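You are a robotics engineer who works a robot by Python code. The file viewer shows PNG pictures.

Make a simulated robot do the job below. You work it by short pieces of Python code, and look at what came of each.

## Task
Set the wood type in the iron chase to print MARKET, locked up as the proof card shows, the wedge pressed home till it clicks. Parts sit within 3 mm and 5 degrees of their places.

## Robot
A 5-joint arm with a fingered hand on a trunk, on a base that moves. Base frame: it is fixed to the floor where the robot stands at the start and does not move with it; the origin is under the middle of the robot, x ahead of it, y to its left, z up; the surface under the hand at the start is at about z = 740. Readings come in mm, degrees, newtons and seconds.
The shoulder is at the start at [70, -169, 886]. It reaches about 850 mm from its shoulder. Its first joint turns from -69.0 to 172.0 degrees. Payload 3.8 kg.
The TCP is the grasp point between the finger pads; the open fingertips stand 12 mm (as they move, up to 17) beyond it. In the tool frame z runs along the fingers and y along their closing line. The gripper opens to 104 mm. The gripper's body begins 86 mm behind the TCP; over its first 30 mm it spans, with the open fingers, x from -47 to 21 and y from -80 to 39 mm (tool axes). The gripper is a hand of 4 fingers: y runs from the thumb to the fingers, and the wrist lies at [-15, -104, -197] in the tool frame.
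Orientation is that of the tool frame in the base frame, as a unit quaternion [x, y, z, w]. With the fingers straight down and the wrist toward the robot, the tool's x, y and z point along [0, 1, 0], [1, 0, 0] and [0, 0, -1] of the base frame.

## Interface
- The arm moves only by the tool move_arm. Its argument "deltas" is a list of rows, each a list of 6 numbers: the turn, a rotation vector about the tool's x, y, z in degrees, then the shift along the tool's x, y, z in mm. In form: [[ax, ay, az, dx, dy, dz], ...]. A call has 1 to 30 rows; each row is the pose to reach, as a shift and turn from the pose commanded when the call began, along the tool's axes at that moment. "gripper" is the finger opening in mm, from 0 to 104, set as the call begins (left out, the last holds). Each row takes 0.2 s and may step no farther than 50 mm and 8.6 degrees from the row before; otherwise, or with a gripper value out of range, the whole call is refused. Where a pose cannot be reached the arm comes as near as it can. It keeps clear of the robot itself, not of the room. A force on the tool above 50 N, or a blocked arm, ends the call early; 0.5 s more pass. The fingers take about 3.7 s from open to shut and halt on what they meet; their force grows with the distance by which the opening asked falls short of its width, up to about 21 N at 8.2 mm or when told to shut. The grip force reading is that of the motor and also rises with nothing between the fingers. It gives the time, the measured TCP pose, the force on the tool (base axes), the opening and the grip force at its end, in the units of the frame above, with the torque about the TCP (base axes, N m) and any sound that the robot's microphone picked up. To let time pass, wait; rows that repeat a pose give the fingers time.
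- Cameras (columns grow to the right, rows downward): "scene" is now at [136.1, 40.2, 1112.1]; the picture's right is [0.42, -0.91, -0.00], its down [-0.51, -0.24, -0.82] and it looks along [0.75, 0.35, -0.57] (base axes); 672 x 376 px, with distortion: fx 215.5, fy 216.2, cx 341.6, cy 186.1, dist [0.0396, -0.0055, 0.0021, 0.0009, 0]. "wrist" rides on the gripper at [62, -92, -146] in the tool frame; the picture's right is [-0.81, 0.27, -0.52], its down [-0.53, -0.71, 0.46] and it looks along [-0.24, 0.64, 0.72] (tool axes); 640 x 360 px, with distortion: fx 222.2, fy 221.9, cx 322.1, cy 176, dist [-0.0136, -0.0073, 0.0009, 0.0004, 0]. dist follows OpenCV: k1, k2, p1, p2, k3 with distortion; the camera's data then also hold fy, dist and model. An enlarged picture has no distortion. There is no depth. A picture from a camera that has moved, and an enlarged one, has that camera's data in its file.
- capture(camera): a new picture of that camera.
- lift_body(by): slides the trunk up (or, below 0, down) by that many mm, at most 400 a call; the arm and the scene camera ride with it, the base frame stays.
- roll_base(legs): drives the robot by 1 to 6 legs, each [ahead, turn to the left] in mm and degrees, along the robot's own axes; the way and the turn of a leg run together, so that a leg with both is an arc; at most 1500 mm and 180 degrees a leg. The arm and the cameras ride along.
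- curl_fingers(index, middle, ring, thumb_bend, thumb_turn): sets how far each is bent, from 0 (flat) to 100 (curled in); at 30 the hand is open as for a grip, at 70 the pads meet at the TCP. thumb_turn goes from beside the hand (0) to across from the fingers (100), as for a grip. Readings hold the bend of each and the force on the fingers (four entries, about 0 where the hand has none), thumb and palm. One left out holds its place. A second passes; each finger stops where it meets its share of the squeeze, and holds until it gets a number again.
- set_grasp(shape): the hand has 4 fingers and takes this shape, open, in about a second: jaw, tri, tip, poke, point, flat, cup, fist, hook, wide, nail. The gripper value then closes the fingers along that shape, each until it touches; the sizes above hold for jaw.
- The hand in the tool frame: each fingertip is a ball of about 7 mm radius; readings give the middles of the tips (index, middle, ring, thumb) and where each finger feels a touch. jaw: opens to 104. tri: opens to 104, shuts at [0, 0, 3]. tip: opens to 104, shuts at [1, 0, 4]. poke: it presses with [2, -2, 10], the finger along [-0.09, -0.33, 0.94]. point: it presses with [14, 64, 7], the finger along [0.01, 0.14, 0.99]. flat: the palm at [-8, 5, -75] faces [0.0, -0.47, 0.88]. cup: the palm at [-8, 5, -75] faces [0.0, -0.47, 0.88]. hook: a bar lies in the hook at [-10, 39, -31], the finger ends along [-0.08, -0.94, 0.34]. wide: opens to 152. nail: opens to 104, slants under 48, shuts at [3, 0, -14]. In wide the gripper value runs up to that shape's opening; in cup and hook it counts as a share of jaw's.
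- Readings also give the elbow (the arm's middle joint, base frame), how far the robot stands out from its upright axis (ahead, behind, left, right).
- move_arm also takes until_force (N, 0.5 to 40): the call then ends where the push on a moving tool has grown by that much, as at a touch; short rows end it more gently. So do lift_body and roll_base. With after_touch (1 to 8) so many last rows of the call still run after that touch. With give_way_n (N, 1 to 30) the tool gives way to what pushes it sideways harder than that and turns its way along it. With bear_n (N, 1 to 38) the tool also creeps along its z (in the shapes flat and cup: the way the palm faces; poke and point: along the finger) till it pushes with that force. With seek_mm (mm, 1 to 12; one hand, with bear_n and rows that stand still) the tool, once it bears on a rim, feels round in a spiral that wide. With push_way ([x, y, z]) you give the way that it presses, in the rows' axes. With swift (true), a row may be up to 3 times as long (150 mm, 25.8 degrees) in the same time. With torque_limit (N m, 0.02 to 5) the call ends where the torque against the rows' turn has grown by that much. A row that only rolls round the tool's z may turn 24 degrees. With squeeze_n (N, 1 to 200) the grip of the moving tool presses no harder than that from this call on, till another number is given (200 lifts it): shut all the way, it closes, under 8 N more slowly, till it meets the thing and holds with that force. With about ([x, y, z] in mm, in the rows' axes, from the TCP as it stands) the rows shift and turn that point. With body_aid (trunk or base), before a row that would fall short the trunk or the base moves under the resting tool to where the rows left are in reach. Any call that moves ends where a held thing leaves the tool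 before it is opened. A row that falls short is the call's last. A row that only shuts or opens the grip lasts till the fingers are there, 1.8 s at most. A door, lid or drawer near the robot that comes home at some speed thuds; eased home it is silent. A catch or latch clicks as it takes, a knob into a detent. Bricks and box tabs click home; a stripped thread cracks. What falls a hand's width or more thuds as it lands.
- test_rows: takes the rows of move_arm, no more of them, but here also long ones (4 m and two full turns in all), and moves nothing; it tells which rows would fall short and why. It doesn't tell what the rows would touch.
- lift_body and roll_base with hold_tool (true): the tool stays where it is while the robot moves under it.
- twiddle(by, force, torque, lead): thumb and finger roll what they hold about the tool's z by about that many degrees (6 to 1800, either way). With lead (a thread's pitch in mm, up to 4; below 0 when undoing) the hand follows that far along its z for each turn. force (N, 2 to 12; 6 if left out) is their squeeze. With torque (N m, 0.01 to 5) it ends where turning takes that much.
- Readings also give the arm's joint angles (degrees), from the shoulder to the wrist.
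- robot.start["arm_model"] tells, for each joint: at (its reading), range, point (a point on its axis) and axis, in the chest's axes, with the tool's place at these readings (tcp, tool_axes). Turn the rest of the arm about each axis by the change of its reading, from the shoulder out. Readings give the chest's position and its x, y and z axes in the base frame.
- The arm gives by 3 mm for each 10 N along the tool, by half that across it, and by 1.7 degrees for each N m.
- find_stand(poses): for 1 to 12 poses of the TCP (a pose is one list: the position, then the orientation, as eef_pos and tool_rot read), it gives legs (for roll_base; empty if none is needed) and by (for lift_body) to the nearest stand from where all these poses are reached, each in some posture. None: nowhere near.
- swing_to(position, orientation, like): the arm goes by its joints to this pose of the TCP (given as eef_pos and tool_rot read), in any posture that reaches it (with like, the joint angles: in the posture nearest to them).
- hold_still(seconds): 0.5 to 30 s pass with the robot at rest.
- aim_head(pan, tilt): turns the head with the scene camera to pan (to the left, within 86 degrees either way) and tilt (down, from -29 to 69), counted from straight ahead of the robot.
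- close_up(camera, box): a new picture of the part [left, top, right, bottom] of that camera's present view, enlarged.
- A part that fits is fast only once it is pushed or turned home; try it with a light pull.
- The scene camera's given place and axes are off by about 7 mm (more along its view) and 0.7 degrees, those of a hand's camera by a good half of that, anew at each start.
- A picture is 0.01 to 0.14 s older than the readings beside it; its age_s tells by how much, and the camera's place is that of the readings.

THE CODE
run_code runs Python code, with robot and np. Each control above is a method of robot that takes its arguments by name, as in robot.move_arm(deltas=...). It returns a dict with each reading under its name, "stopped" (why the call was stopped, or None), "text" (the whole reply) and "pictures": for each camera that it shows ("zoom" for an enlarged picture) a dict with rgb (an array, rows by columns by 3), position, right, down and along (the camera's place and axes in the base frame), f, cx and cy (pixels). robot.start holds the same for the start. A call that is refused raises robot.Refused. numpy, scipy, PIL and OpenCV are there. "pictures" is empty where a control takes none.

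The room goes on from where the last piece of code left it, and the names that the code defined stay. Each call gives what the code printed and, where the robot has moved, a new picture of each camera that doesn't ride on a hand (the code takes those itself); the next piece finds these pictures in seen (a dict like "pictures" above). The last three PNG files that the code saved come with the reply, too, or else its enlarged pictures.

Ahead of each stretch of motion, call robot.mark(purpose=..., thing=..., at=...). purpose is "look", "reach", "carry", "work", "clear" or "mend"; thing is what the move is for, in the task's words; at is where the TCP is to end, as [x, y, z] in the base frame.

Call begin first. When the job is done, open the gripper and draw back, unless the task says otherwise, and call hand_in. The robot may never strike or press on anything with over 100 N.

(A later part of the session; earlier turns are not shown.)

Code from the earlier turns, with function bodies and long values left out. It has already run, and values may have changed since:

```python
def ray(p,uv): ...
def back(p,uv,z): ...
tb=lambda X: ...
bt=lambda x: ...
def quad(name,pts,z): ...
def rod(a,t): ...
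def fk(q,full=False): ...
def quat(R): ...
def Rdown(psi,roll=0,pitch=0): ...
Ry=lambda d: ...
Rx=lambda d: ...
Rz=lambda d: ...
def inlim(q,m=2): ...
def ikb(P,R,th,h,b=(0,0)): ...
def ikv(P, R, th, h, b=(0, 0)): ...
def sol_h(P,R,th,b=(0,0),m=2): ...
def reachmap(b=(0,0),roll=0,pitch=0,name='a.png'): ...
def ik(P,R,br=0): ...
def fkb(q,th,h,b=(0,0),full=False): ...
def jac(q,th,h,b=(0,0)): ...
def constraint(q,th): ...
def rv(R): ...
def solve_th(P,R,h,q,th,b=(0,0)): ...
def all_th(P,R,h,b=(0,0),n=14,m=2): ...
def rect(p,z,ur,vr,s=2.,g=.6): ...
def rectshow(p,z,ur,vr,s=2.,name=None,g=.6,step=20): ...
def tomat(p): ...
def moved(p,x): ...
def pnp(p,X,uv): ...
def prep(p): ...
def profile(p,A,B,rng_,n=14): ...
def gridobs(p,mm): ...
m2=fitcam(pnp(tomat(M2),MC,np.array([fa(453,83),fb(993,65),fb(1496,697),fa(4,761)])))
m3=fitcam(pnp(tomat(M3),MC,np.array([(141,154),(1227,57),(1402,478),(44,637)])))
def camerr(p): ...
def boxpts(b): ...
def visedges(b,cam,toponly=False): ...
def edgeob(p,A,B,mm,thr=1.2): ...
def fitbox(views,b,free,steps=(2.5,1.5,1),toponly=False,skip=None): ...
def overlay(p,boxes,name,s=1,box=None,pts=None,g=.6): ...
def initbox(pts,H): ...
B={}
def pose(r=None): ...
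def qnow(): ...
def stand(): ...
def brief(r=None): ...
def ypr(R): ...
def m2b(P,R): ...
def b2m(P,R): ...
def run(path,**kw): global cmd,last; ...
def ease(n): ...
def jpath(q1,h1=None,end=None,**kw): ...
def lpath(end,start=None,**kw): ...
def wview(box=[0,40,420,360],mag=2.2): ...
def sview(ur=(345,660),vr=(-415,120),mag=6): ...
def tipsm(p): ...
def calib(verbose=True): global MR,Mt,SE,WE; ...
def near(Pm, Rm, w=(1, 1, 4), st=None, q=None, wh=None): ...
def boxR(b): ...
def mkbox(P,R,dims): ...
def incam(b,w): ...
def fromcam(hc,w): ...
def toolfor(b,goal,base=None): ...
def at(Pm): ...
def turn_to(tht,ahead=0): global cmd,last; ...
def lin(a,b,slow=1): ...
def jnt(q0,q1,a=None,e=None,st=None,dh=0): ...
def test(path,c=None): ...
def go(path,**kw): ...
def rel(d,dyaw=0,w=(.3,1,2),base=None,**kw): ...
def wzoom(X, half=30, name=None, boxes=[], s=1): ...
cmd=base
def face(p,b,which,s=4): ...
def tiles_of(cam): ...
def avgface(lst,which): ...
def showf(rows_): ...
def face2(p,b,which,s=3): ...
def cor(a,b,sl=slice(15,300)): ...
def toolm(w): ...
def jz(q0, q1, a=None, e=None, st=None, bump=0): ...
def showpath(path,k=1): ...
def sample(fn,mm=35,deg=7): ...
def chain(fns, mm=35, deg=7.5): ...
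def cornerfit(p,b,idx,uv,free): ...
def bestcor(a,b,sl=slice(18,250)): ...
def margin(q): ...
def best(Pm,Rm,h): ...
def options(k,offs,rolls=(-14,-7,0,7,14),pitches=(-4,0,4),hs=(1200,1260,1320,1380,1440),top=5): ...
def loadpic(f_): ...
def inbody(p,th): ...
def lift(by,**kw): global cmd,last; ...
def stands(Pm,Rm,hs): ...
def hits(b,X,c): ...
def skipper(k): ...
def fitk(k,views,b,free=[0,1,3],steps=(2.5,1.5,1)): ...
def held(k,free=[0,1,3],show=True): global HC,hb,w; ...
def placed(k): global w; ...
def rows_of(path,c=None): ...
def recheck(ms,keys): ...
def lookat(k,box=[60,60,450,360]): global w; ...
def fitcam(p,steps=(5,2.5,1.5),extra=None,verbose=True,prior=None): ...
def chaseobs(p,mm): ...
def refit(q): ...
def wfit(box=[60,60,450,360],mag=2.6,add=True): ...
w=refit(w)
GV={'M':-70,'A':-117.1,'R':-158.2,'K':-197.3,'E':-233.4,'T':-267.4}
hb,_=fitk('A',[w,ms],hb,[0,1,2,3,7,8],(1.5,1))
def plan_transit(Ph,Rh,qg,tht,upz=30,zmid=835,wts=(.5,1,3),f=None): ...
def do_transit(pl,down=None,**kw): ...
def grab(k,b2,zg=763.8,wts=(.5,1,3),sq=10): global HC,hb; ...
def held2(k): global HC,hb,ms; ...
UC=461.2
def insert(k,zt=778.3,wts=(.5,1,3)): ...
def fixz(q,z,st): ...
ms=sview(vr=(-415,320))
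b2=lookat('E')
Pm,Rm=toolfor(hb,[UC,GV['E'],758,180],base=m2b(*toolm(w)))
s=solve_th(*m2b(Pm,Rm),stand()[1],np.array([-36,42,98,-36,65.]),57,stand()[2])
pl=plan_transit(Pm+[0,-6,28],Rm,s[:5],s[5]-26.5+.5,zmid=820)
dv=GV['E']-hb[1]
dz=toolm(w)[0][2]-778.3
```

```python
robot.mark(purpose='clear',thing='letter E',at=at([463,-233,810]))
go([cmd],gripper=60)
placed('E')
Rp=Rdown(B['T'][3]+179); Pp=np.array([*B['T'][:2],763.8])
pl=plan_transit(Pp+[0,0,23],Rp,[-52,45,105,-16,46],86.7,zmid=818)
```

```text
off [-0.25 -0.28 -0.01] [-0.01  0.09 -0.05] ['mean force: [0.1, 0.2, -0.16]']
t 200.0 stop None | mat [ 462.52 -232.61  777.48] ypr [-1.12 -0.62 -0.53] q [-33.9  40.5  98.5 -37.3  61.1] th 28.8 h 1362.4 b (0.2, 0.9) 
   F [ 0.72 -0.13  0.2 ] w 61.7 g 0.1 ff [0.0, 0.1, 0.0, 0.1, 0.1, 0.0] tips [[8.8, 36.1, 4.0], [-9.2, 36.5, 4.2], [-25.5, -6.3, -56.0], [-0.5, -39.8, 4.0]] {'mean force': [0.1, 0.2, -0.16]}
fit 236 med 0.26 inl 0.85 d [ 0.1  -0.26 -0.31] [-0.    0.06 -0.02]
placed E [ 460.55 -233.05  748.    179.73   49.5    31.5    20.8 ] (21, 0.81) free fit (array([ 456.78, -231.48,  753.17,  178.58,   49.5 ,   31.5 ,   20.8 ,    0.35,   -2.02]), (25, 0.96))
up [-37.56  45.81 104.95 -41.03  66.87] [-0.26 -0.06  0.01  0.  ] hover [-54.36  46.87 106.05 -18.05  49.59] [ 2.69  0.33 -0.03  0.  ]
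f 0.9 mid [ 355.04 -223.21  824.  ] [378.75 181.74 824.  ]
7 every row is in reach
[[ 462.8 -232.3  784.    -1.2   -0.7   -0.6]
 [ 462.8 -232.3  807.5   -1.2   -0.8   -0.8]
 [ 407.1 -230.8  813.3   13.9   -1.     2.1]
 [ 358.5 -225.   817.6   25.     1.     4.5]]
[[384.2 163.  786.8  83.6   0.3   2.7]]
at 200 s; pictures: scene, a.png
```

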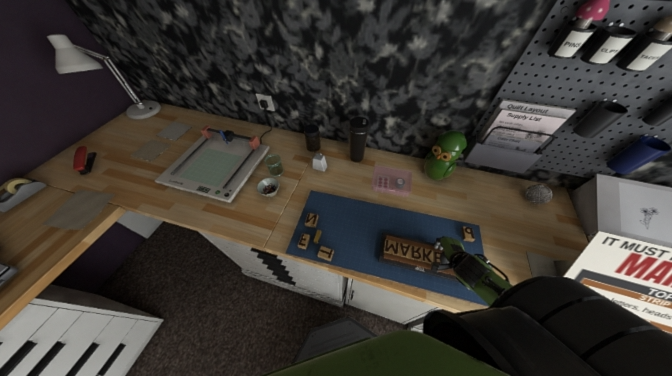

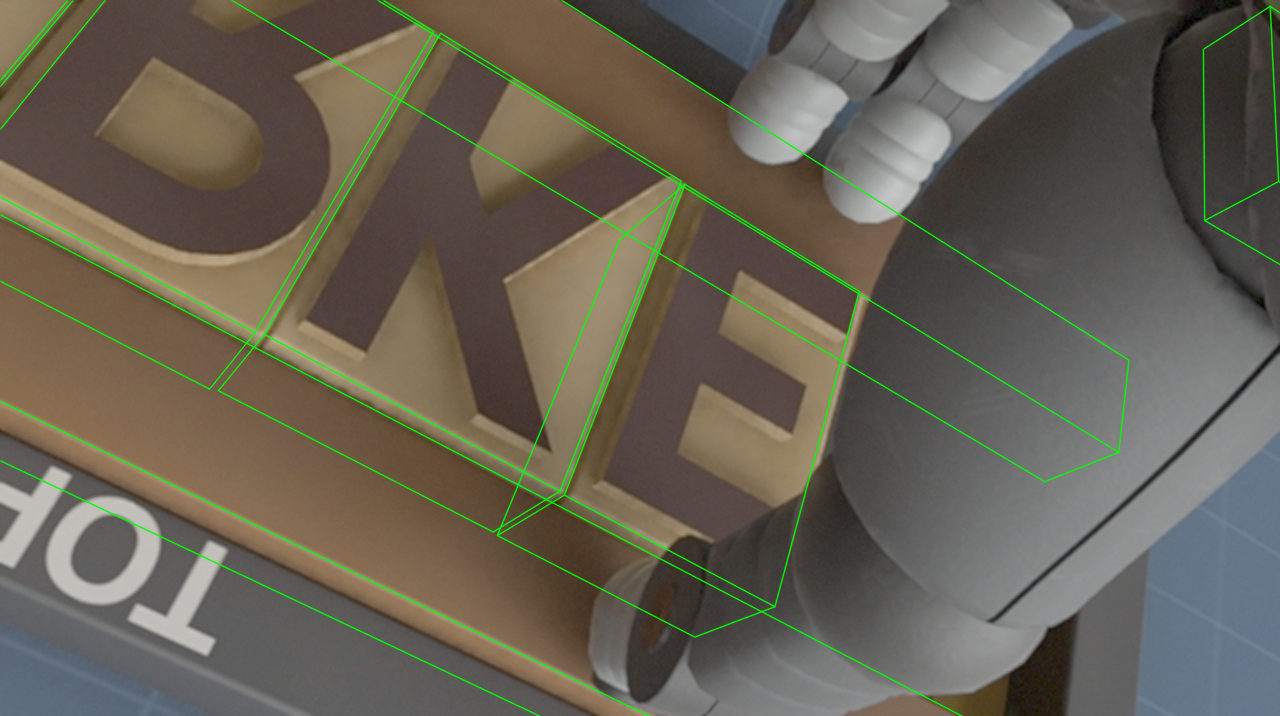

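```python
robot.mark(purpose='reach',thing='letter T',at=at(Pp))
pl['wts']=(.8,1,3); pl['Ph']=pl['Ph']+[0,0,8]; do_transit(pl,down=np.array([0,0,-8]))
b2=lookat('T')
```

```text
off [ 0.93 -0.53  1.  ] [ 0.   -0.01 -0.24] []
t 202.1 stop None | mat [ 359.43 -225.51  818.58] ypr [25.21  1.    4.47] q [-56.7  54.8 112.8 -24.2  58.4] th 28.8 h 1362.4 b (0.4, 1.0) 
   F [ 0.49  0.54 -0.3 ] w 61.2 g 0.1 ff [0.0, 0.1, 0.0, 0.0, 0.0, 0.1] tips [[8.8, 36.1, 4.0], [-9.2, 36.5, 4.2], [-25.1, -6.8, -55.2], [0.0, -38.4, 2.7]] {}
[]
t 204.9 stop None | mat [380.97 179.99 816.78] ypr [83.26  0.92  4.61] q [-56.7  54.9 112.9 -24.4  58.5] th 87.0 h 1363.0 b (1.4, 1.0) 
   F [-0.22 -0.22 -0.1 ] w 61.2 g 0.1 ff [0.0, 0.0, 0.0, 0.0, 0.0, 0.0] tips [[8.8, 36.1, 4.0], [-9.2, 36.5, 4.2], [-25.1, -6.8, -55.2], [0.0, -38.4, 2.7]] {}
[-55.82  49.25 107.68 -19.06  52.62] [ 3.7   0.97 -0.09  0.  ]
off [-1.    2.86  1.58] [-0.21  0.19 -0.  ] []
t 205.8 stop None | mat [383.21 165.91 788.38] ypr [83.61  1.03  2.5 ] q [-54.5  47.3 105.8 -17.2  50.6] th 87.0 h 1363.1 b (1.4, 1.2) 
   F [ 0.49 -0.36  0.2 ] w 61.2 g 0.0 ff [0.1, 0.0, 0.1, 0.0, 0.0, 0.1] tips [[8.8, 36.1, 4.0], [-9.2, 36.5, 4.2], [-25.1, -6.8, -55.2], [0.0, -38.4, 2.7]] {}
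fit 141 med 0.28 inl 0.78 d [-0.26 -0.28 -0.07] [-0.09 -0.16  0.04]
T moved [-0.06  0.1  -0.13] (36, 0.83)
tool [383.31 166.8  788.13] [83.65  1.16  2.48] block-tool [ 0.85 -3.66] in tool [-1.72 -2.53 23.44]
at 206 s; pictures: scene, a.png
```

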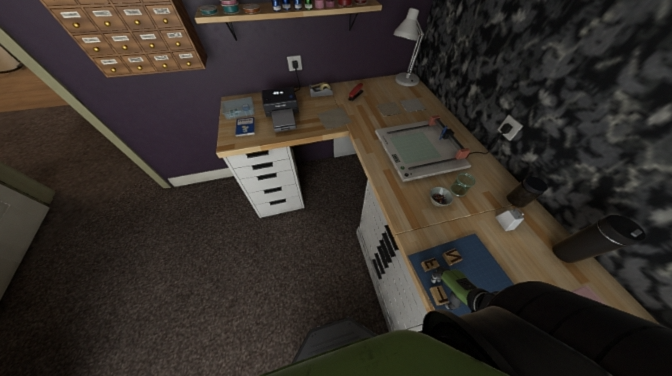

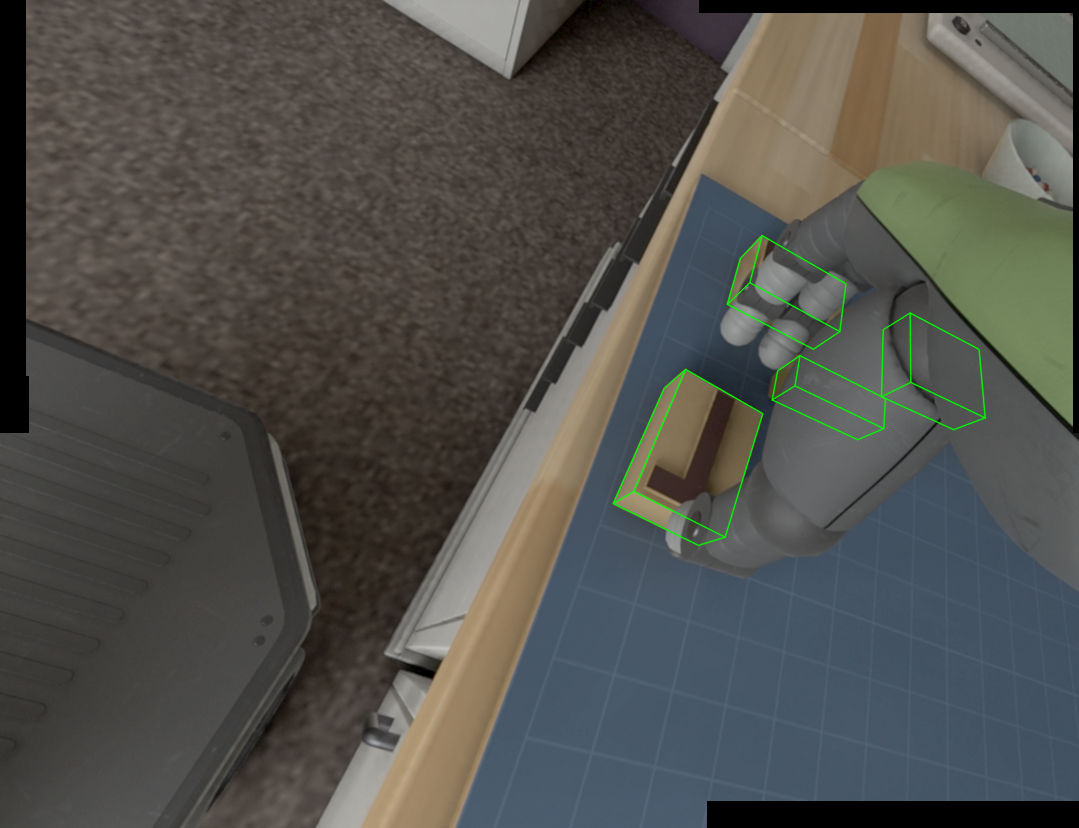

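```python
b2[:2]+=Rp[:2,1]*1.0
grab('T',b2,wts=(.8,1,3))
GV['T']=-267.8
Pm,Rm=toolfor(hb,[UC,GV['T'],758,180],base=m2b(*toolm(w))); print(Pm,ypr(Rm))
s=solve_th(*m2b(Pm,Rm),stand()[1],np.array([-39,47,95,-31,70.]),57,stand()[2]); print(s)
pl=plan_transit(Pm+[0,-6,28],Rm,s[:5],s[5]-26.5+.5,zmid=820)
```

```text
off [0.68 2.53 0.81] [ 0.1  -0.03  0.07] []
t 207.4 stop None | mat [385.85 162.91 763.28] ypr [83.5  -0.11  0.72] q [-51.3  41.6 100.2 -13.4  44.2] th 87.0 h 1363.0 b (1.6, 0.7) 
   F [-0.45  0.45 -0.5 ] w 61.2 g 0.1 ff [0.0, 0.0, 0.0, 0.1, 0.1, 0.0] tips [[8.8, 36.1, 4.0], [-9.2, 36.5, 4.2], [-25.1, -6.8, -55.2], [0.0, -38.4, 2.7]] {}
off [-1.19  1.23  1.01] [ 0.1  -0.03  0.18] ['mean force: [0.22, 0.03, 0.13]', 'touch: [[7.7, 23.3, 4.0], [-8.4, 24.2, 4.7], -, [0.3, -25.3, 3.4]]']
t 208.9 stop None | mat [383.98 161.61 763.48] ypr [83.39 -0.11  0.72] q [-51.3  41.4 100.2 -13.5  44.1] th 87.0 h 1363.0 b (1.6, 0.8) 
   F [ 0.13 -0.18  0.  ] w 45.2 g 9.7 ff [4.1, 4.7, 0.1, 0.0, 8.9, 0.0] tips [[7.7, 28.9, 3.5], [-9.0, 28.9, 3.8], [-24.4, -7.3, -59.2], [-0.1, -32.3, 2.4]] {'mean force': [0.22, 0.03, 0.13], 'touch': [[7.7, 23.3, 4.0], [-8.4, 24.2, 4.7], None, [0.3, -25.3, 3.4]]}
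fit 118 med 0.29 inl 0.79 d [-0.47  0.    0.6 ] [ 0.09 -0.07  0.02]
T moved [ 0.03 -1.79 -0.95] (30, 0.9)
tool [385.07 162.47 764.02] [83.52  0.01  0.69] block-tool [-0.84 -1.21] in tool [ 0.69 -1.31 -0.76]
[ 462.5  -268.5   778.02] [-0.09  0.01  0.69]
[-40.92  47.97  94.99 -29.53  71.48  57.85]
up [-55.85  48.94 106.94 -18.07  52.41] [ 2.97  1.26 -0.11  0.  ] hover [-47.22  56.41 100.32 -31.6   81.58] [ 1.42 -0.01 -0.    0.  ]
f 0.1 mid [383.43 174.07 826.  ] [ 362.6  -213.91  826.  ]
4 every row is in reach
[[385.2 160.4 780.7  83.6   0.7   2.4]
 [387.1 172.3 819.6  82.6   2.    6.1]]
[[ 383.1 -221.2  824.5   23.7    1.4    6.6]
 [ 433.2 -249.5  823.7   10.    -0.2    4.8]
 [ 462.5 -274.5  806.    -0.1   -0.     2.1]]
at 209 s; pictures: scene, a.png
```

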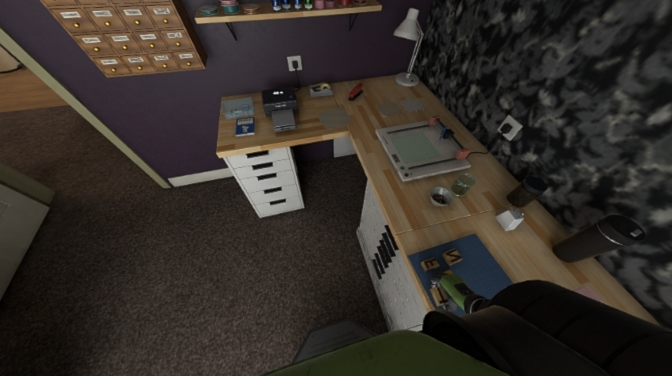

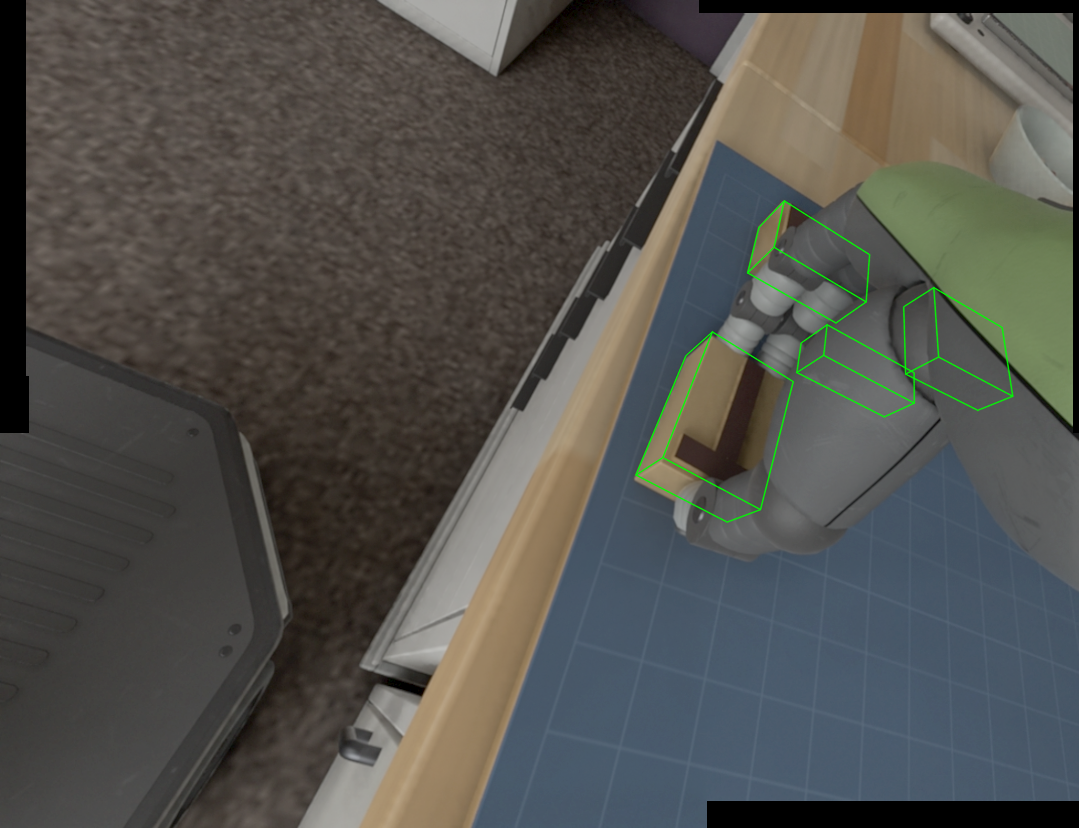

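```python
robot.mark(purpose='carry',thing='letter T',at=at(Pm))
do_transit(pl,down=np.array([0,3,-16]))
h1,h2=held2('T'); recheck(ms,['R','K','E'])
```

```text
off [-1.21  1.76 -0.2 ] [ 0.06  0.07 -0.02] ['touch: [[8.0, 23.9, 3.6], [-9.2, 23.7, 4.6], -, [0.3, -26.1, 3.1]]']
t 210.2 stop None | mat [385.94 174.05 819.38] ypr [82.61  2.09  6.16] q [-58.7  57.9 112.7 -23.3  62.7] th 87.0 h 1363.9 b (0.0, 2.6) 
   F [ 0.   -0.22 -1.2 ] w 45.2 g 9.9 ff [4.1, 4.7, 0.0, 0.0, 8.9, 0.0] tips [[7.7, 28.9, 3.5], [-9.0, 28.9, 3.8], [-26.1, -4.3, -64.9], [-0.1, -32.3, 2.4]] {'touch': [[8.0, 23.9, 3.6], [-9.2, 23.7, 4.6], None, [0.3, -26.1, 3.1]]}
['touch: [[8.0, 23.3, 3.3], [-9.2, 23.1, 4.4], -, [0.1, -25.5, 2.7]]']
t 213.1 stop None | mat [ 368.91 -211.68  820.08] ypr [27.9   2.06  5.96] q [-58.6  57.9 112.5 -23.1  62.6] th 32.3 h 1362.9 b (1.7, 0.5) 
   F [-0.09  0.49 -0.5 ] w 45.2 g 10.3 ff [4.1, 4.7, 0.0, 0.1, 8.9, 0.1] tips [[7.7, 28.9, 3.5], [-9.0, 28.9, 3.8], [-26.1, -4.3, -64.9], [-0.1, -32.3, 2.4]] {'touch': [[8.0, 23.3, 3.3], [-9.2, 23.1, 4.4], None, [0.1, -25.5, 2.7]]}
[-47.88  56.95 100.31 -31.56  82.65] [ 1.78 -0.02 -0.    0.  ]
off [-0.23 -0.78 -0.34] [ 0.    0.12 -0.21] ['touch: [[7.8, 23.9, 3.4], [-9.1, 23.6, 3.8], -, [-0.7, -26.2, 2.7]]']
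t 215.0 stop None | mat [ 462.27 -272.28  789.68] ypr [0.12 0.16 1.71] q [-44.6  52.4  97.1 -29.9  77.4] th 32.4 h 1362.9 b (1.5, 0.2) 
   F [ 0.45  0.45 -0.4 ] w 45.2 g 10.2 ff [4.1, 4.7, 0.0, 0.0, 8.9, 0.0] tips [[7.7, 28.9, 3.5], [-9.0, 28.9, 3.8], [-26.1, -4.3, -64.9], [-0.1, -32.3, 2.4]] {'touch': [[7.8, 23.9, 3.4], [-9.1, 23.6, 3.8], None, [-0.7, -26.2, 2.7]]}
fit 235 med 0.31 inl 0.8 d [-0.32 -0.58 -0.08] [ 0.08  0.21 -0.13]
pred [ 460.05 -271.    770.   -179.81   49.5    35.5    20.8     0.02   -0.94] 
held [ 459.93 -270.99  770.   -179.47   49.5    35.5    20.8     0.02   -0.94] (32, 0.97)
   u 435.0..484.8  v -253.0..-289.0  z 769.6..770.4 tool [ 461.7  -271.72  790.  ]
6dof (array([ 459.23, -270.67,  770.9 , -179.62,   49.5 ,   35.5 ,   20.8 ,   -0.26,   -1.95]), (35, 0.97))
fit 136 med 0.17 inl 1.0
both (array([ 459.48, -270.82,  770.58, -179.73,   49.5 ,   35.5 ,   20.8 ,   -0.02,   -1.86]), (74, 0.81))
R [ 460.15 -157.75  179.88] [-0.62 -0.53  0.23] (27, 0.63)
K [ 460.29 -197.2   179.43] [-0.6  -0.42 -0.31] (27, 0.59)
E [ 459.67 -232.94  179.66] [-0.87  0.11 -0.06] (25, 0.68)
at 215 s; pictures: scene, a.png, b.png
```

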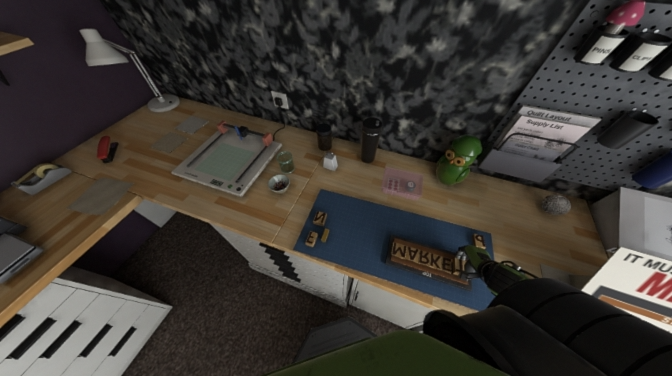

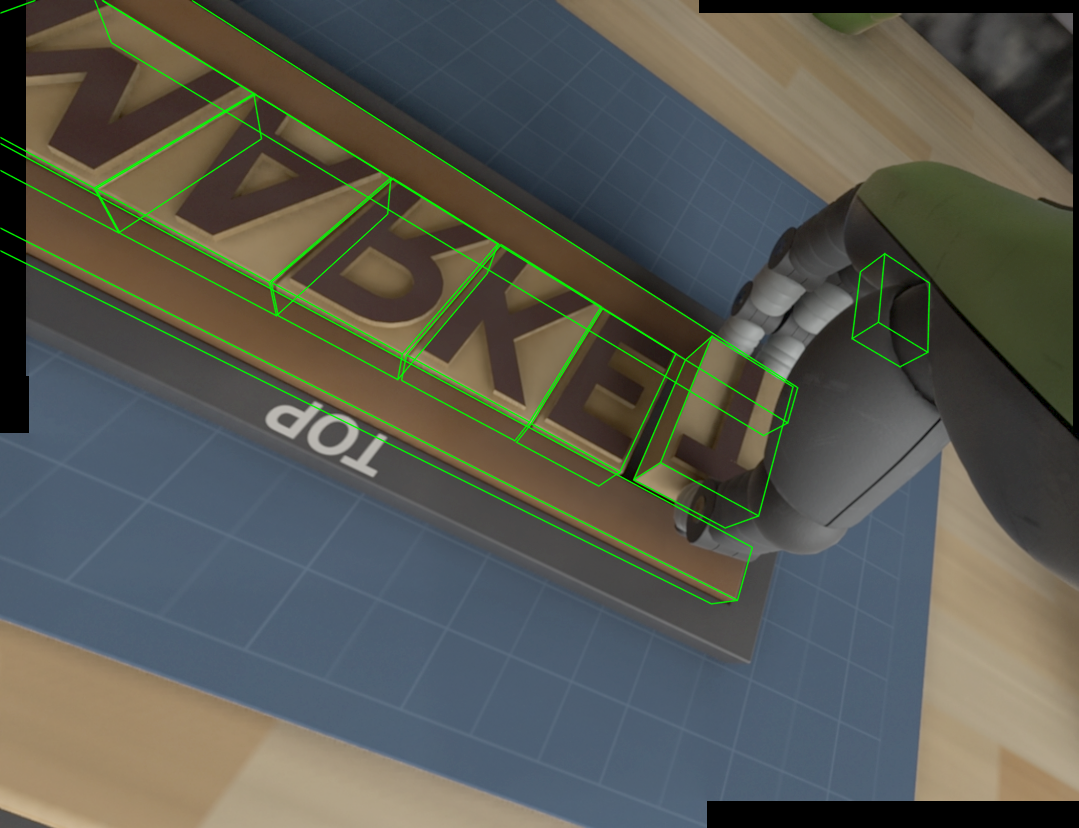

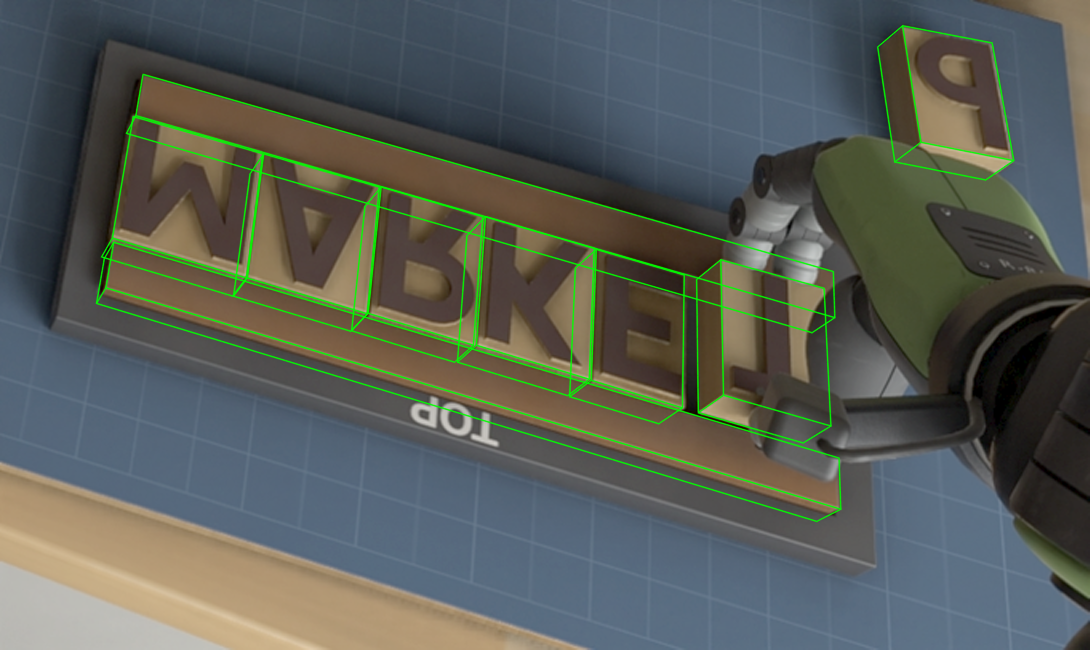

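```python
GV['T']=-267.5
dv=GV['T']-hb[1]; dz=toolm(w)[0][2]-778.6
go([rel([1.3,dv*f_,-dz*z],-.3,w=(.5,1,3)) for f_,z in((.1,.05),(.2,.25),(.4,.6),(.7,.87),(.92,1))],until_force=2.5)
held('T')
```

```text
off [-1.17  0.08  0.35] [0.04 0.12 0.06] ['touch: [[6.8, 23.8, 4.1], [-9.0, 24.4, 4.2], -, [0.3, -25.7, 2.6]]']
t 216.3 stop None | mat [ 462.63 -268.21  778.98] ypr [-0.45  0.13  1.3 ] q [-42.2  49.2  95.2 -29.7  74.2] th 32.4 h 1362.9 b (1.7, 0.2) 
   F [0.18 0.13 0.4 ] w 45.0 g 9.5 ff [4.1, 5.0, 0.1, 0.0, 8.6, 0.0] tips [[7.7, 28.9, 3.5], [-9.0, 28.9, 3.8], [-26.1, -4.3, -64.9], [-0.1, -32.3, 2.4]] {'touch': [[6.8, 23.8, 4.1], [-9.0, 24.4, 4.2], None, [0.3, -25.7, 2.6]]}
fit 225 med 0.3 inl 0.82 d [-0.3   1.95 -0.7 ] [ 0.03  0.17 -0.04]
pred [ 460.82 -267.63  759.14  179.97   49.5    35.5    20.8     0.02   -0.57] 
held [ 460.94 -267.69  759.14  180.13   49.5    35.5    20.8     0.02   -0.57] (20, 0.9)
   u 436.1..485.7  v -249.9..-285.5  z 758.9..759.4 tool [ 462.45 -268.34  779.14]
at 216 s; pictures: scene, a.png
```

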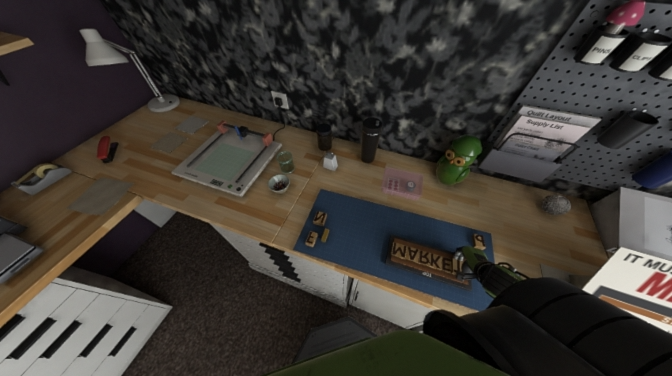

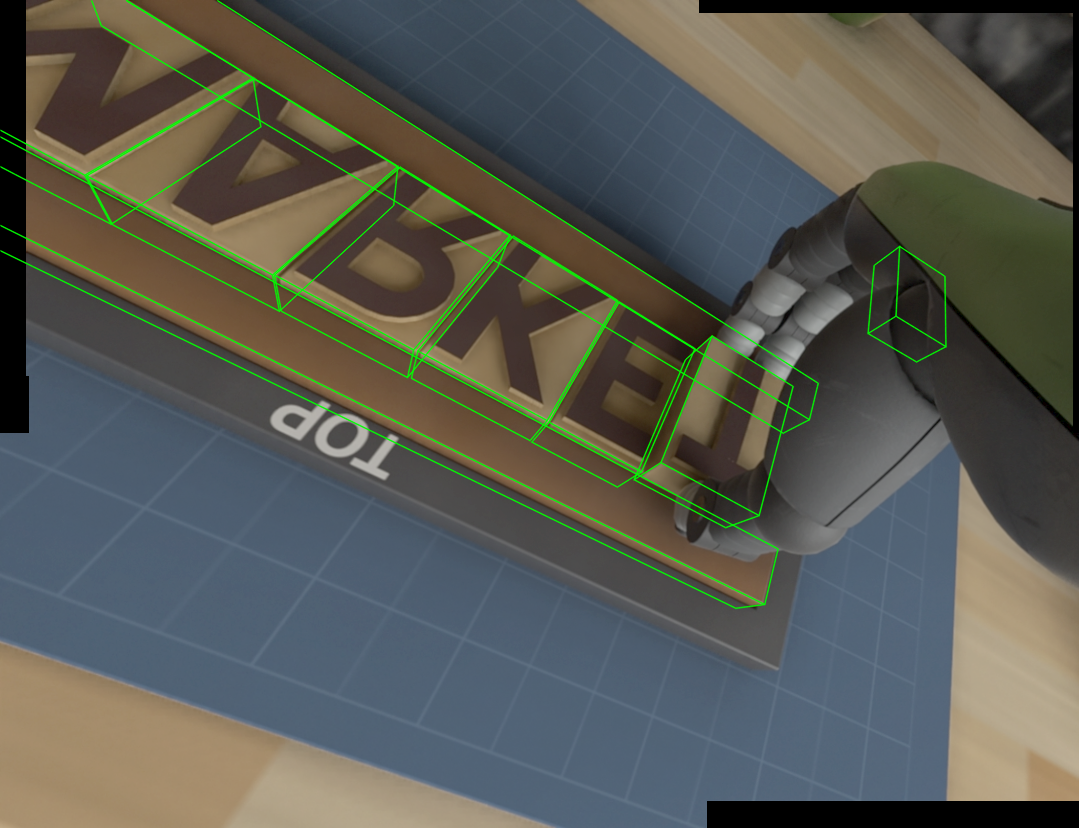

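```python
robot.mark(purpose='clear',thing='letter T',at=at([463,-268,810]))
go([cmd],gripper=60)
placed('T')
Wb_,st=fitbox([m2,m3],[441,213,744,.3,48,15.4,20],[0,1,3,4,5,6],toponly=True); print(Wb_,st)
fc=lambda X,Y:(370+X/5-.4,255+Y/5-.4)
pts=np.array([fc(120,541),fc(333,536),fc(193,652),fc(403,642),fc(273,716),fc(406,714)]); d=ray(m2,pts); un=back(m2,pts[4:],744)[:,0].mean(); print(un,m2['position']+d*((un-m2['position'][0])/d[:,0])[:,None])
for ro,pi_ in((0,0),(0,-4),(-6,0),(6,0)):
    print(ro,pi_); stands([*Wb_[:2],763],Rdown(0,ro,pi_),(1260,1300,1330,1362)); print(' place'); stands([462,-295,778],Rdown(0,ro,pi_),(1300,1330,1362))
```

```text
off [-1.17 -0.15  0.15] [0.04 0.12 0.06] ['mean force: [0.11, 0.06, -0.05]']
t 217.7 stop None | mat [ 462.63 -268.43  778.78] ypr [-0.45  0.13  1.3 ] q [-42.2  49.2  95.1 -29.7  74.2] th 32.4 h 1362.9 b (1.6, 0.2) 
   F [-0.13 -0.04  0.1 ] w 58.8 g 0.0 ff [0.0, 0.0, 0.0, 0.0, 0.0, 0.0] tips [[9.1, 37.3, 4.6], [-9.5, 37.0, 4.3], [-24.7, -7.5, -55.9], [0.2, -38.5, 2.9]] {'mean force': [0.11, 0.06, -0.05]}
fit 223 med 0.31 inl 0.84 d [-0.36  1.87 -0.69] [ 0.03  0.17 -0.04]
placed T [ 460.37 -267.78  748.    178.45   49.5    35.5    20.8 ] (23, 0.87) free fit (array([ 460.57, -267.79,  748.29,  179.43,   49.5 ,   35.5 ,   20.8 ,    0.41,    3.27]), (26, 0.92))
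[439.2  212.13 744.     0.18  48.43  15.33  20.58] (38, 1.0)
415.40107680808165 [[415.4  219.45 764.74]
 [415.4  203.65 764.88]
 [415.4  219.5  751.83]
 [415.4  203.33 752.55]
 [415.4  216.65 744.03]
 [415.4  206.48 743.97]]
0 0
1260 th 86.7 [-34.  43. 121. -93. 110.] [ 0.1  -0.01  0.08] [ 0.99 -0.11  0.05]
1300 th 93.6 [-41.  44. 114. -84. 120.] [0.09 0.01 0.08] [ 0.94 -0.29  0.17]
1330 th 100.2 [-46.  43. 108. -78. 128.] [0.08 0.03 0.08] [ 0.87 -0.42  0.26]
1362 th 109.4 [-51.  41. 100. -70. 137.] [0.06 0.05 0.06] [ 0.75 -0.56  0.35]
 place
1300 th 26.3 [-48.  64. 105. -32.  84.] [-0.12 -0.07  0.08] [-0.99  0.15 -0.04]
1330 th 28.3 [-45.  57.  99. -29.  78.] [ 0.11  0.04 -0.05] [ 1.    0.01 -0.06]
1362 th 30.0 [-42.  50.  92. -25.  72.] [ 0.09  0.01 -0.03] [ 0.98  0.14 -0.14]
0 -4
1260 th 94.2 [-44.  49. 122. -92. 125.] [0.1  0.01 0.09] [ 0.94 -0.29  0.17]
1300 th 103.5 [-52.  48. 114. -84. 137.] [0.08 0.04 0.08] [ 0.82 -0.49  0.3 ]
1330 th 113.3 [-59.  44. 107. -76. 146.] [-0.06 -0.06 -0.07] [-0.67  0.63 -0.4 ]
 place
1300 th 22.5 [-42.  57. 105. -33.  73.] [ 0.11  0.04 -0.04] [ 0.99  0.05 -0.09]
1330 th 23.7 [-39.  51.  99. -29.  67.] [ 0.1   0.02 -0.03] [ 0.97  0.19 -0.17]
1362 th 24.7 [-35.  45.  92. -25.  62.] [ 0.09 -0.   -0.02] [ 0.92  0.3  -0.24]
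-6 0
1260 th 86.3 [-29.  40. 119. -99. 102.] [ 0.11 -0.03  0.08] [ 1.    0.03 -0.04]
1300 th 91.3 [-34.  40. 112. -91. 108.] [ 0.1  -0.01  0.08] [ 0.99 -0.09  0.04]
1330 th 95.7 [-37.  39. 107. -86. 113.] [0.09 0.   0.08] [ 0.98 -0.19  0.11]
1362 th 101.0 [-39.  38. 100. -79. 119.] [0.08 0.02 0.07] [ 0.94 -0.29  0.17]
 place
1300 th -30.7 [ 12. -15.  83. -60. -34.] [-0.03 -0.08 -0.02] [-0.53  0.71 -0.46]
1300 th 26.9 [-46.  61. 107. -41.  78.] [ 0.11  0.04 -0.03] [ 1.   -0.03 -0.03]
1330 th -33.4 [ 13. -16.  74. -54. -37.] [-0.03 -0.07 -0.02] [-0.57  0.69 -0.45]
1330 th 27.7 [-42.  53. 101. -38.  70.] [ 0.09  0.02 -0.01] [ 0.98  0.14 -0.14]
1362 th -37.1 [ 16. -18.  63. -46. -39.] [-0.03 -0.07 -0.03] [-0.61  0.66 -0.44]
1362 th 28.0 [-37.  46.  95. -34.  62.] [ 0.08 -0.    0.  ] [ 0.93  0.29 -0.23]
6 0
1260 th 89.9 [-44.  50. 123. -85. 126.] [0.09 0.02 0.08] [ 0.91 -0.36  0.21]
 place
1300 th 25.5 [-49.  65. 102. -24.  89.] [-0.14 -0.08  0.13] [-0.98  0.17 -0.07]
1330 th 28.3 [-47.  58.  96. -21.  84.] [ 0.12  0.05 -0.09] [ 1.   -0.03 -0.02]
1362 th 30.8 [-44.  52.  89. -16.  79.] [ 0.1   0.02 -0.07] [ 0.99  0.09 -0.09]
at 218 s; pictures: scene, a.png
```

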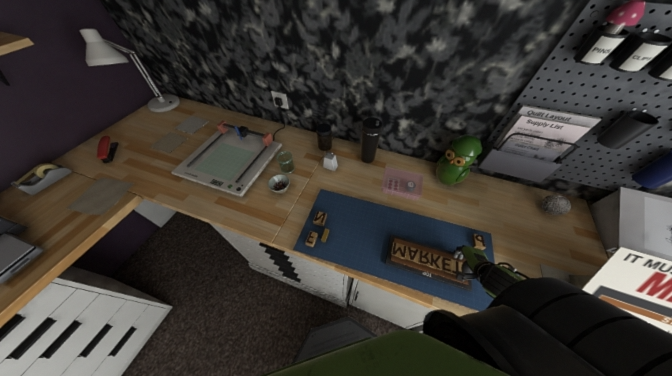

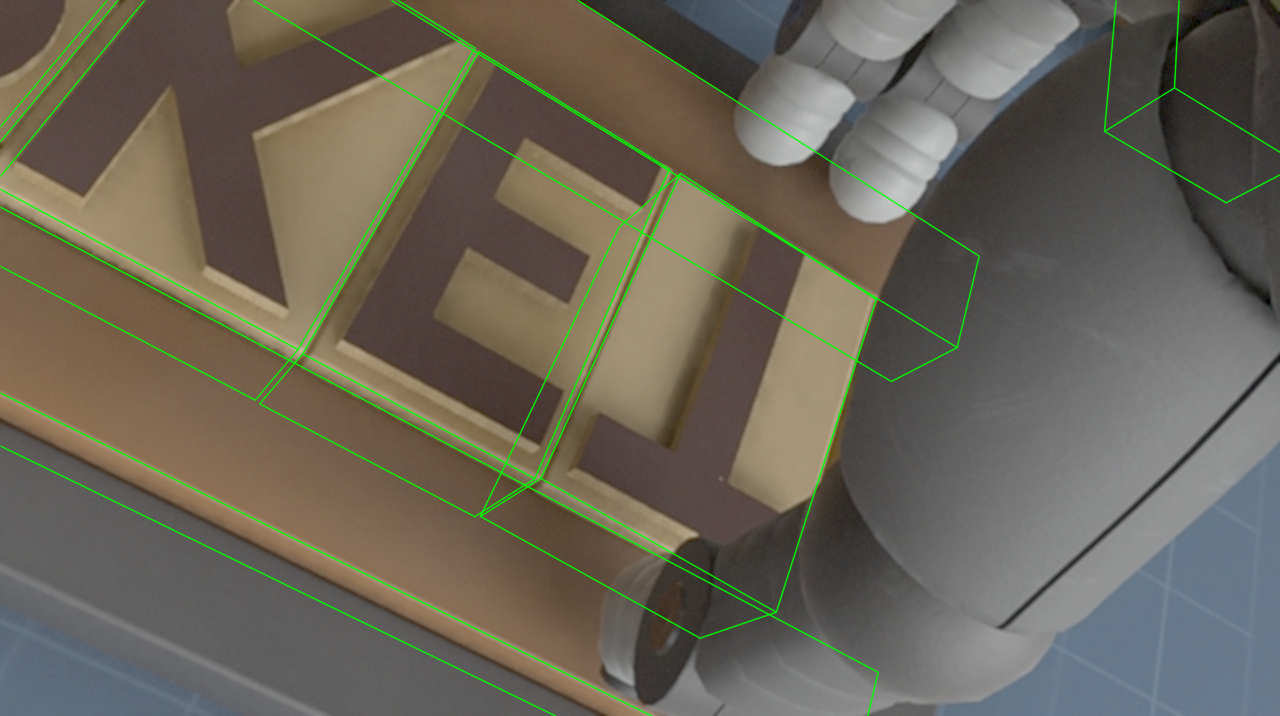

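```python
B['W']=np.array([439.3,211.8,744,180.2,48.2,15.7,20.7])
Rp=Rdown(0,-2,1); Pp=np.array([*B['W'][:2],763.5]); s=solve_th(*m2b(Pp,Rp),stand()[1],np.array([-45,40,100,-74,128.]),130,stand()[2]); print(s[:5],s[5]-26.5)
pl=plan_transit(Pp+[0,0,32],Rp,s[:5],s[5]-26.5,zmid=818,wts=(.8,1,3))
```

```text
[-43.62  39.32 100.59 -74.17 125.38] 102.63858950854393
up [-47.42  56.67 101.43 -33.12  82.53] [ 0.97 -0.05 -0.    0.  ] hover [-47.52  43.14 107.8  -79.38 129.82] [-2.32  0.74 -0.05  0.  ]
f 0.9 mid [ 362.61 -327.4   824.  ] [431.15 228.9  824.  ]
12 every row is in reach
[[ 463.8 -268.3  796.9   -0.4   -0.     1.8]
 [ 454.3 -274.3  809.7   -7.7   -0.1    3.3]
 [ 433.4 -287.3  811.8  -22.5   -0.6    4.1]
 [ 410.4 -301.7  813.9  -37.2   -1.3    3.3]
 [ 385.7 -317.2  816.   -51.9   -1.5    1.2]
 [ 366.  -329.2  817.6  -62.8   -1.2   -1.1]]
[[435.7 222.4 823.2   5.2  -1.   -2.1]
 [439.3 211.8 795.5   0.1  -1.3  -1.3]]
at 218 s; pictures: scene
```

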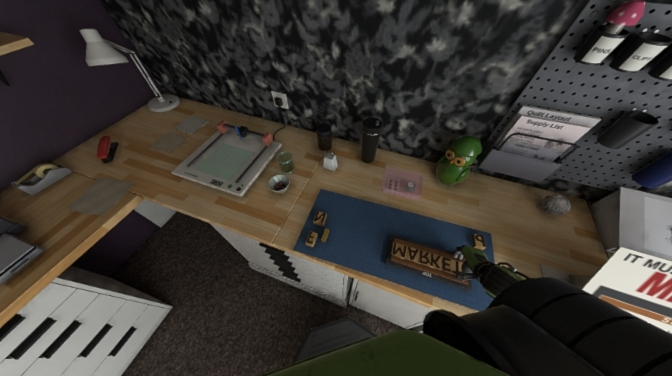

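```python
robot.mark(purpose='reach',thing='wedge',at=at(Pp))
go(pl['p1'])
ms=sview(vr=(-340,320)); recheck(ms,['M','A','R','K','E','T','s1']); print(fitbox([ms],B['W'],[0,1,3],toponly=True)); rectshow(ms,768.8,(390,530),(-340,-20),4.5,'b.png',step=10)
last=robot.set_grasp(shape='tip'); brief()
pl['p1']=[]; do_transit(pl,down=np.array([0,0,-9]),gripper=59)
def lookW():
    global w
    w=wfit(); b2,st=fitbox([w],B['W'],[0,1,3],toponly=True,skip=skipper('W')); P,R=toolm(w); print('moved',(b2-B['W'])[[0,1,3]],st,'tool',P,ypr(R),'block-tool',b2[:2]-P[:2]); overlay(w,[b2]+[B[k] for k in 'NF'],'a.png',1); return b2
b2=lookW()
```

```text
off [-1.29  0.54  0.8 ] [-0.04 -0.02  0.09] []
t 220.6 stop None | mat [ 364.72 -328.63  818.38] ypr [-62.91  -1.24  -1.17] q [-50.5  47.9 112.6 -78.6 128.4] th 32.4 h 1362.9 b (1.6, 0.3) 
   F [0.49 0.09 0.6 ] w 59.0 g 0.1 ff [0.0, 0.0, 0.0, 0.1, 0.0, 0.0] tips [[9.1, 37.3, 4.6], [-9.5, 37.0, 4.3], [-25.0, -7.3, -54.9], [0.2, -38.5, 2.9]] {}
fit 656 med 0.17 inl 0.95
M [460.83 -67.93 179.81] [ 0.24  1.37 -0.19] (32, 0.47)
A [ 460.57 -116.39  179.57] [-0.07 -0.19 -0.43] (22, 0.77)
R [ 459.91 -157.95  179.95] [-0.86 -0.72  0.3 ] (20, 0.9)
K [ 460.3  -197.19  179.32] [-0.58 -0.41 -0.42] (27, 0.59)
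E [ 459.87 -232.97  179.73] [-0.67  0.08  0.01] (25, 0.76)
T [ 459.39 -268.16  179.65] [-0.98 -0.38  1.2 ] (25, 0.76)
s1 [ 496.08 -174.58   -0.12] [ 0.18 -0.08 -0.  ] (49, 0.9)
(array([440.25, 209.11, 744.  , 181.  ,  48.2 ,  15.7 ,  20.7 ]), (19, 0.58))
t 221.5 stop None | mat [ 364.58 -328.9   818.18] ypr [-62.8   -1.24  -1.17] q [-50.5  47.9 112.6 -78.5 128.3] th 32.4 h 1362.9 b (1.6, 0.2) 
   F [-1.03  0.18 -0.5 ] w 97.6 g 0.1 ff [0.0, 0.0, 0.0, 0.1, 0.0, 0.0] tips [[-0.1, 59.1, 2.0], [-9.3, -4.0, -42.1], [-25.0, -7.3, -54.9], [0.5, -59.4, 1.4]] {}
[]
t 225.0 stop None | mat [443.52 211.01 818.08] ypr [ 5.55 -1.18 -1.18] q [-50.5  48.  112.6 -78.4 128.2] th 100.4 h 1362.9 b (1.9, 0.4) 
   F [-0.36 -0.05  0.2 ] w 98.2 g 0.0 ff [0.0, 0.0, 0.0, 0.0, 0.0, 0.0] tips [[-0.1, 59.1, 2.0], [-9.3, -4.3, -48.0], [-25.0, -7.3, -54.9], [0.3, -60.7, 2.3]] {}
[-44.99  42.4  107.88 -80.04 126.06] [-1.6   0.44 -0.03  0.  ]
off [-0.48  1.67 -0.52] [ 0.01 -0.06 -0.11] []
t 225.9 stop None | mat [438.82 213.47 785.98] ypr [ 0.12 -1.81  0.1 ] q [-44.   41.4 105.9 -78.4 124.7] th 100.4 h 1362.9 b (1.7, 0.4) 
   F [ 0.13 -0.18 -0.6 ] w 66.5 g 0.1 ff [0.0, 0.0, 0.0, 0.1, 0.0, 0.1] tips [[1.0, 38.6, 4.3], [-9.3, -4.3, -48.0], [-25.0, -7.3, -54.9], [0.3, -43.4, 2.6]] {}
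fit 232 med 0.23 inl 0.84 d [ 0.67 -0.1   0.01] [-0.    0.08  0.01]
moved [-0.24 -0.31  0.16] (19, 1.0) tool [438.39 212.58 786.4 ] [ 0.19 -1.78  0.03] block-tool [ 0.67 -1.09]
at 226 s; pictures: scene, b.png, a.png
```

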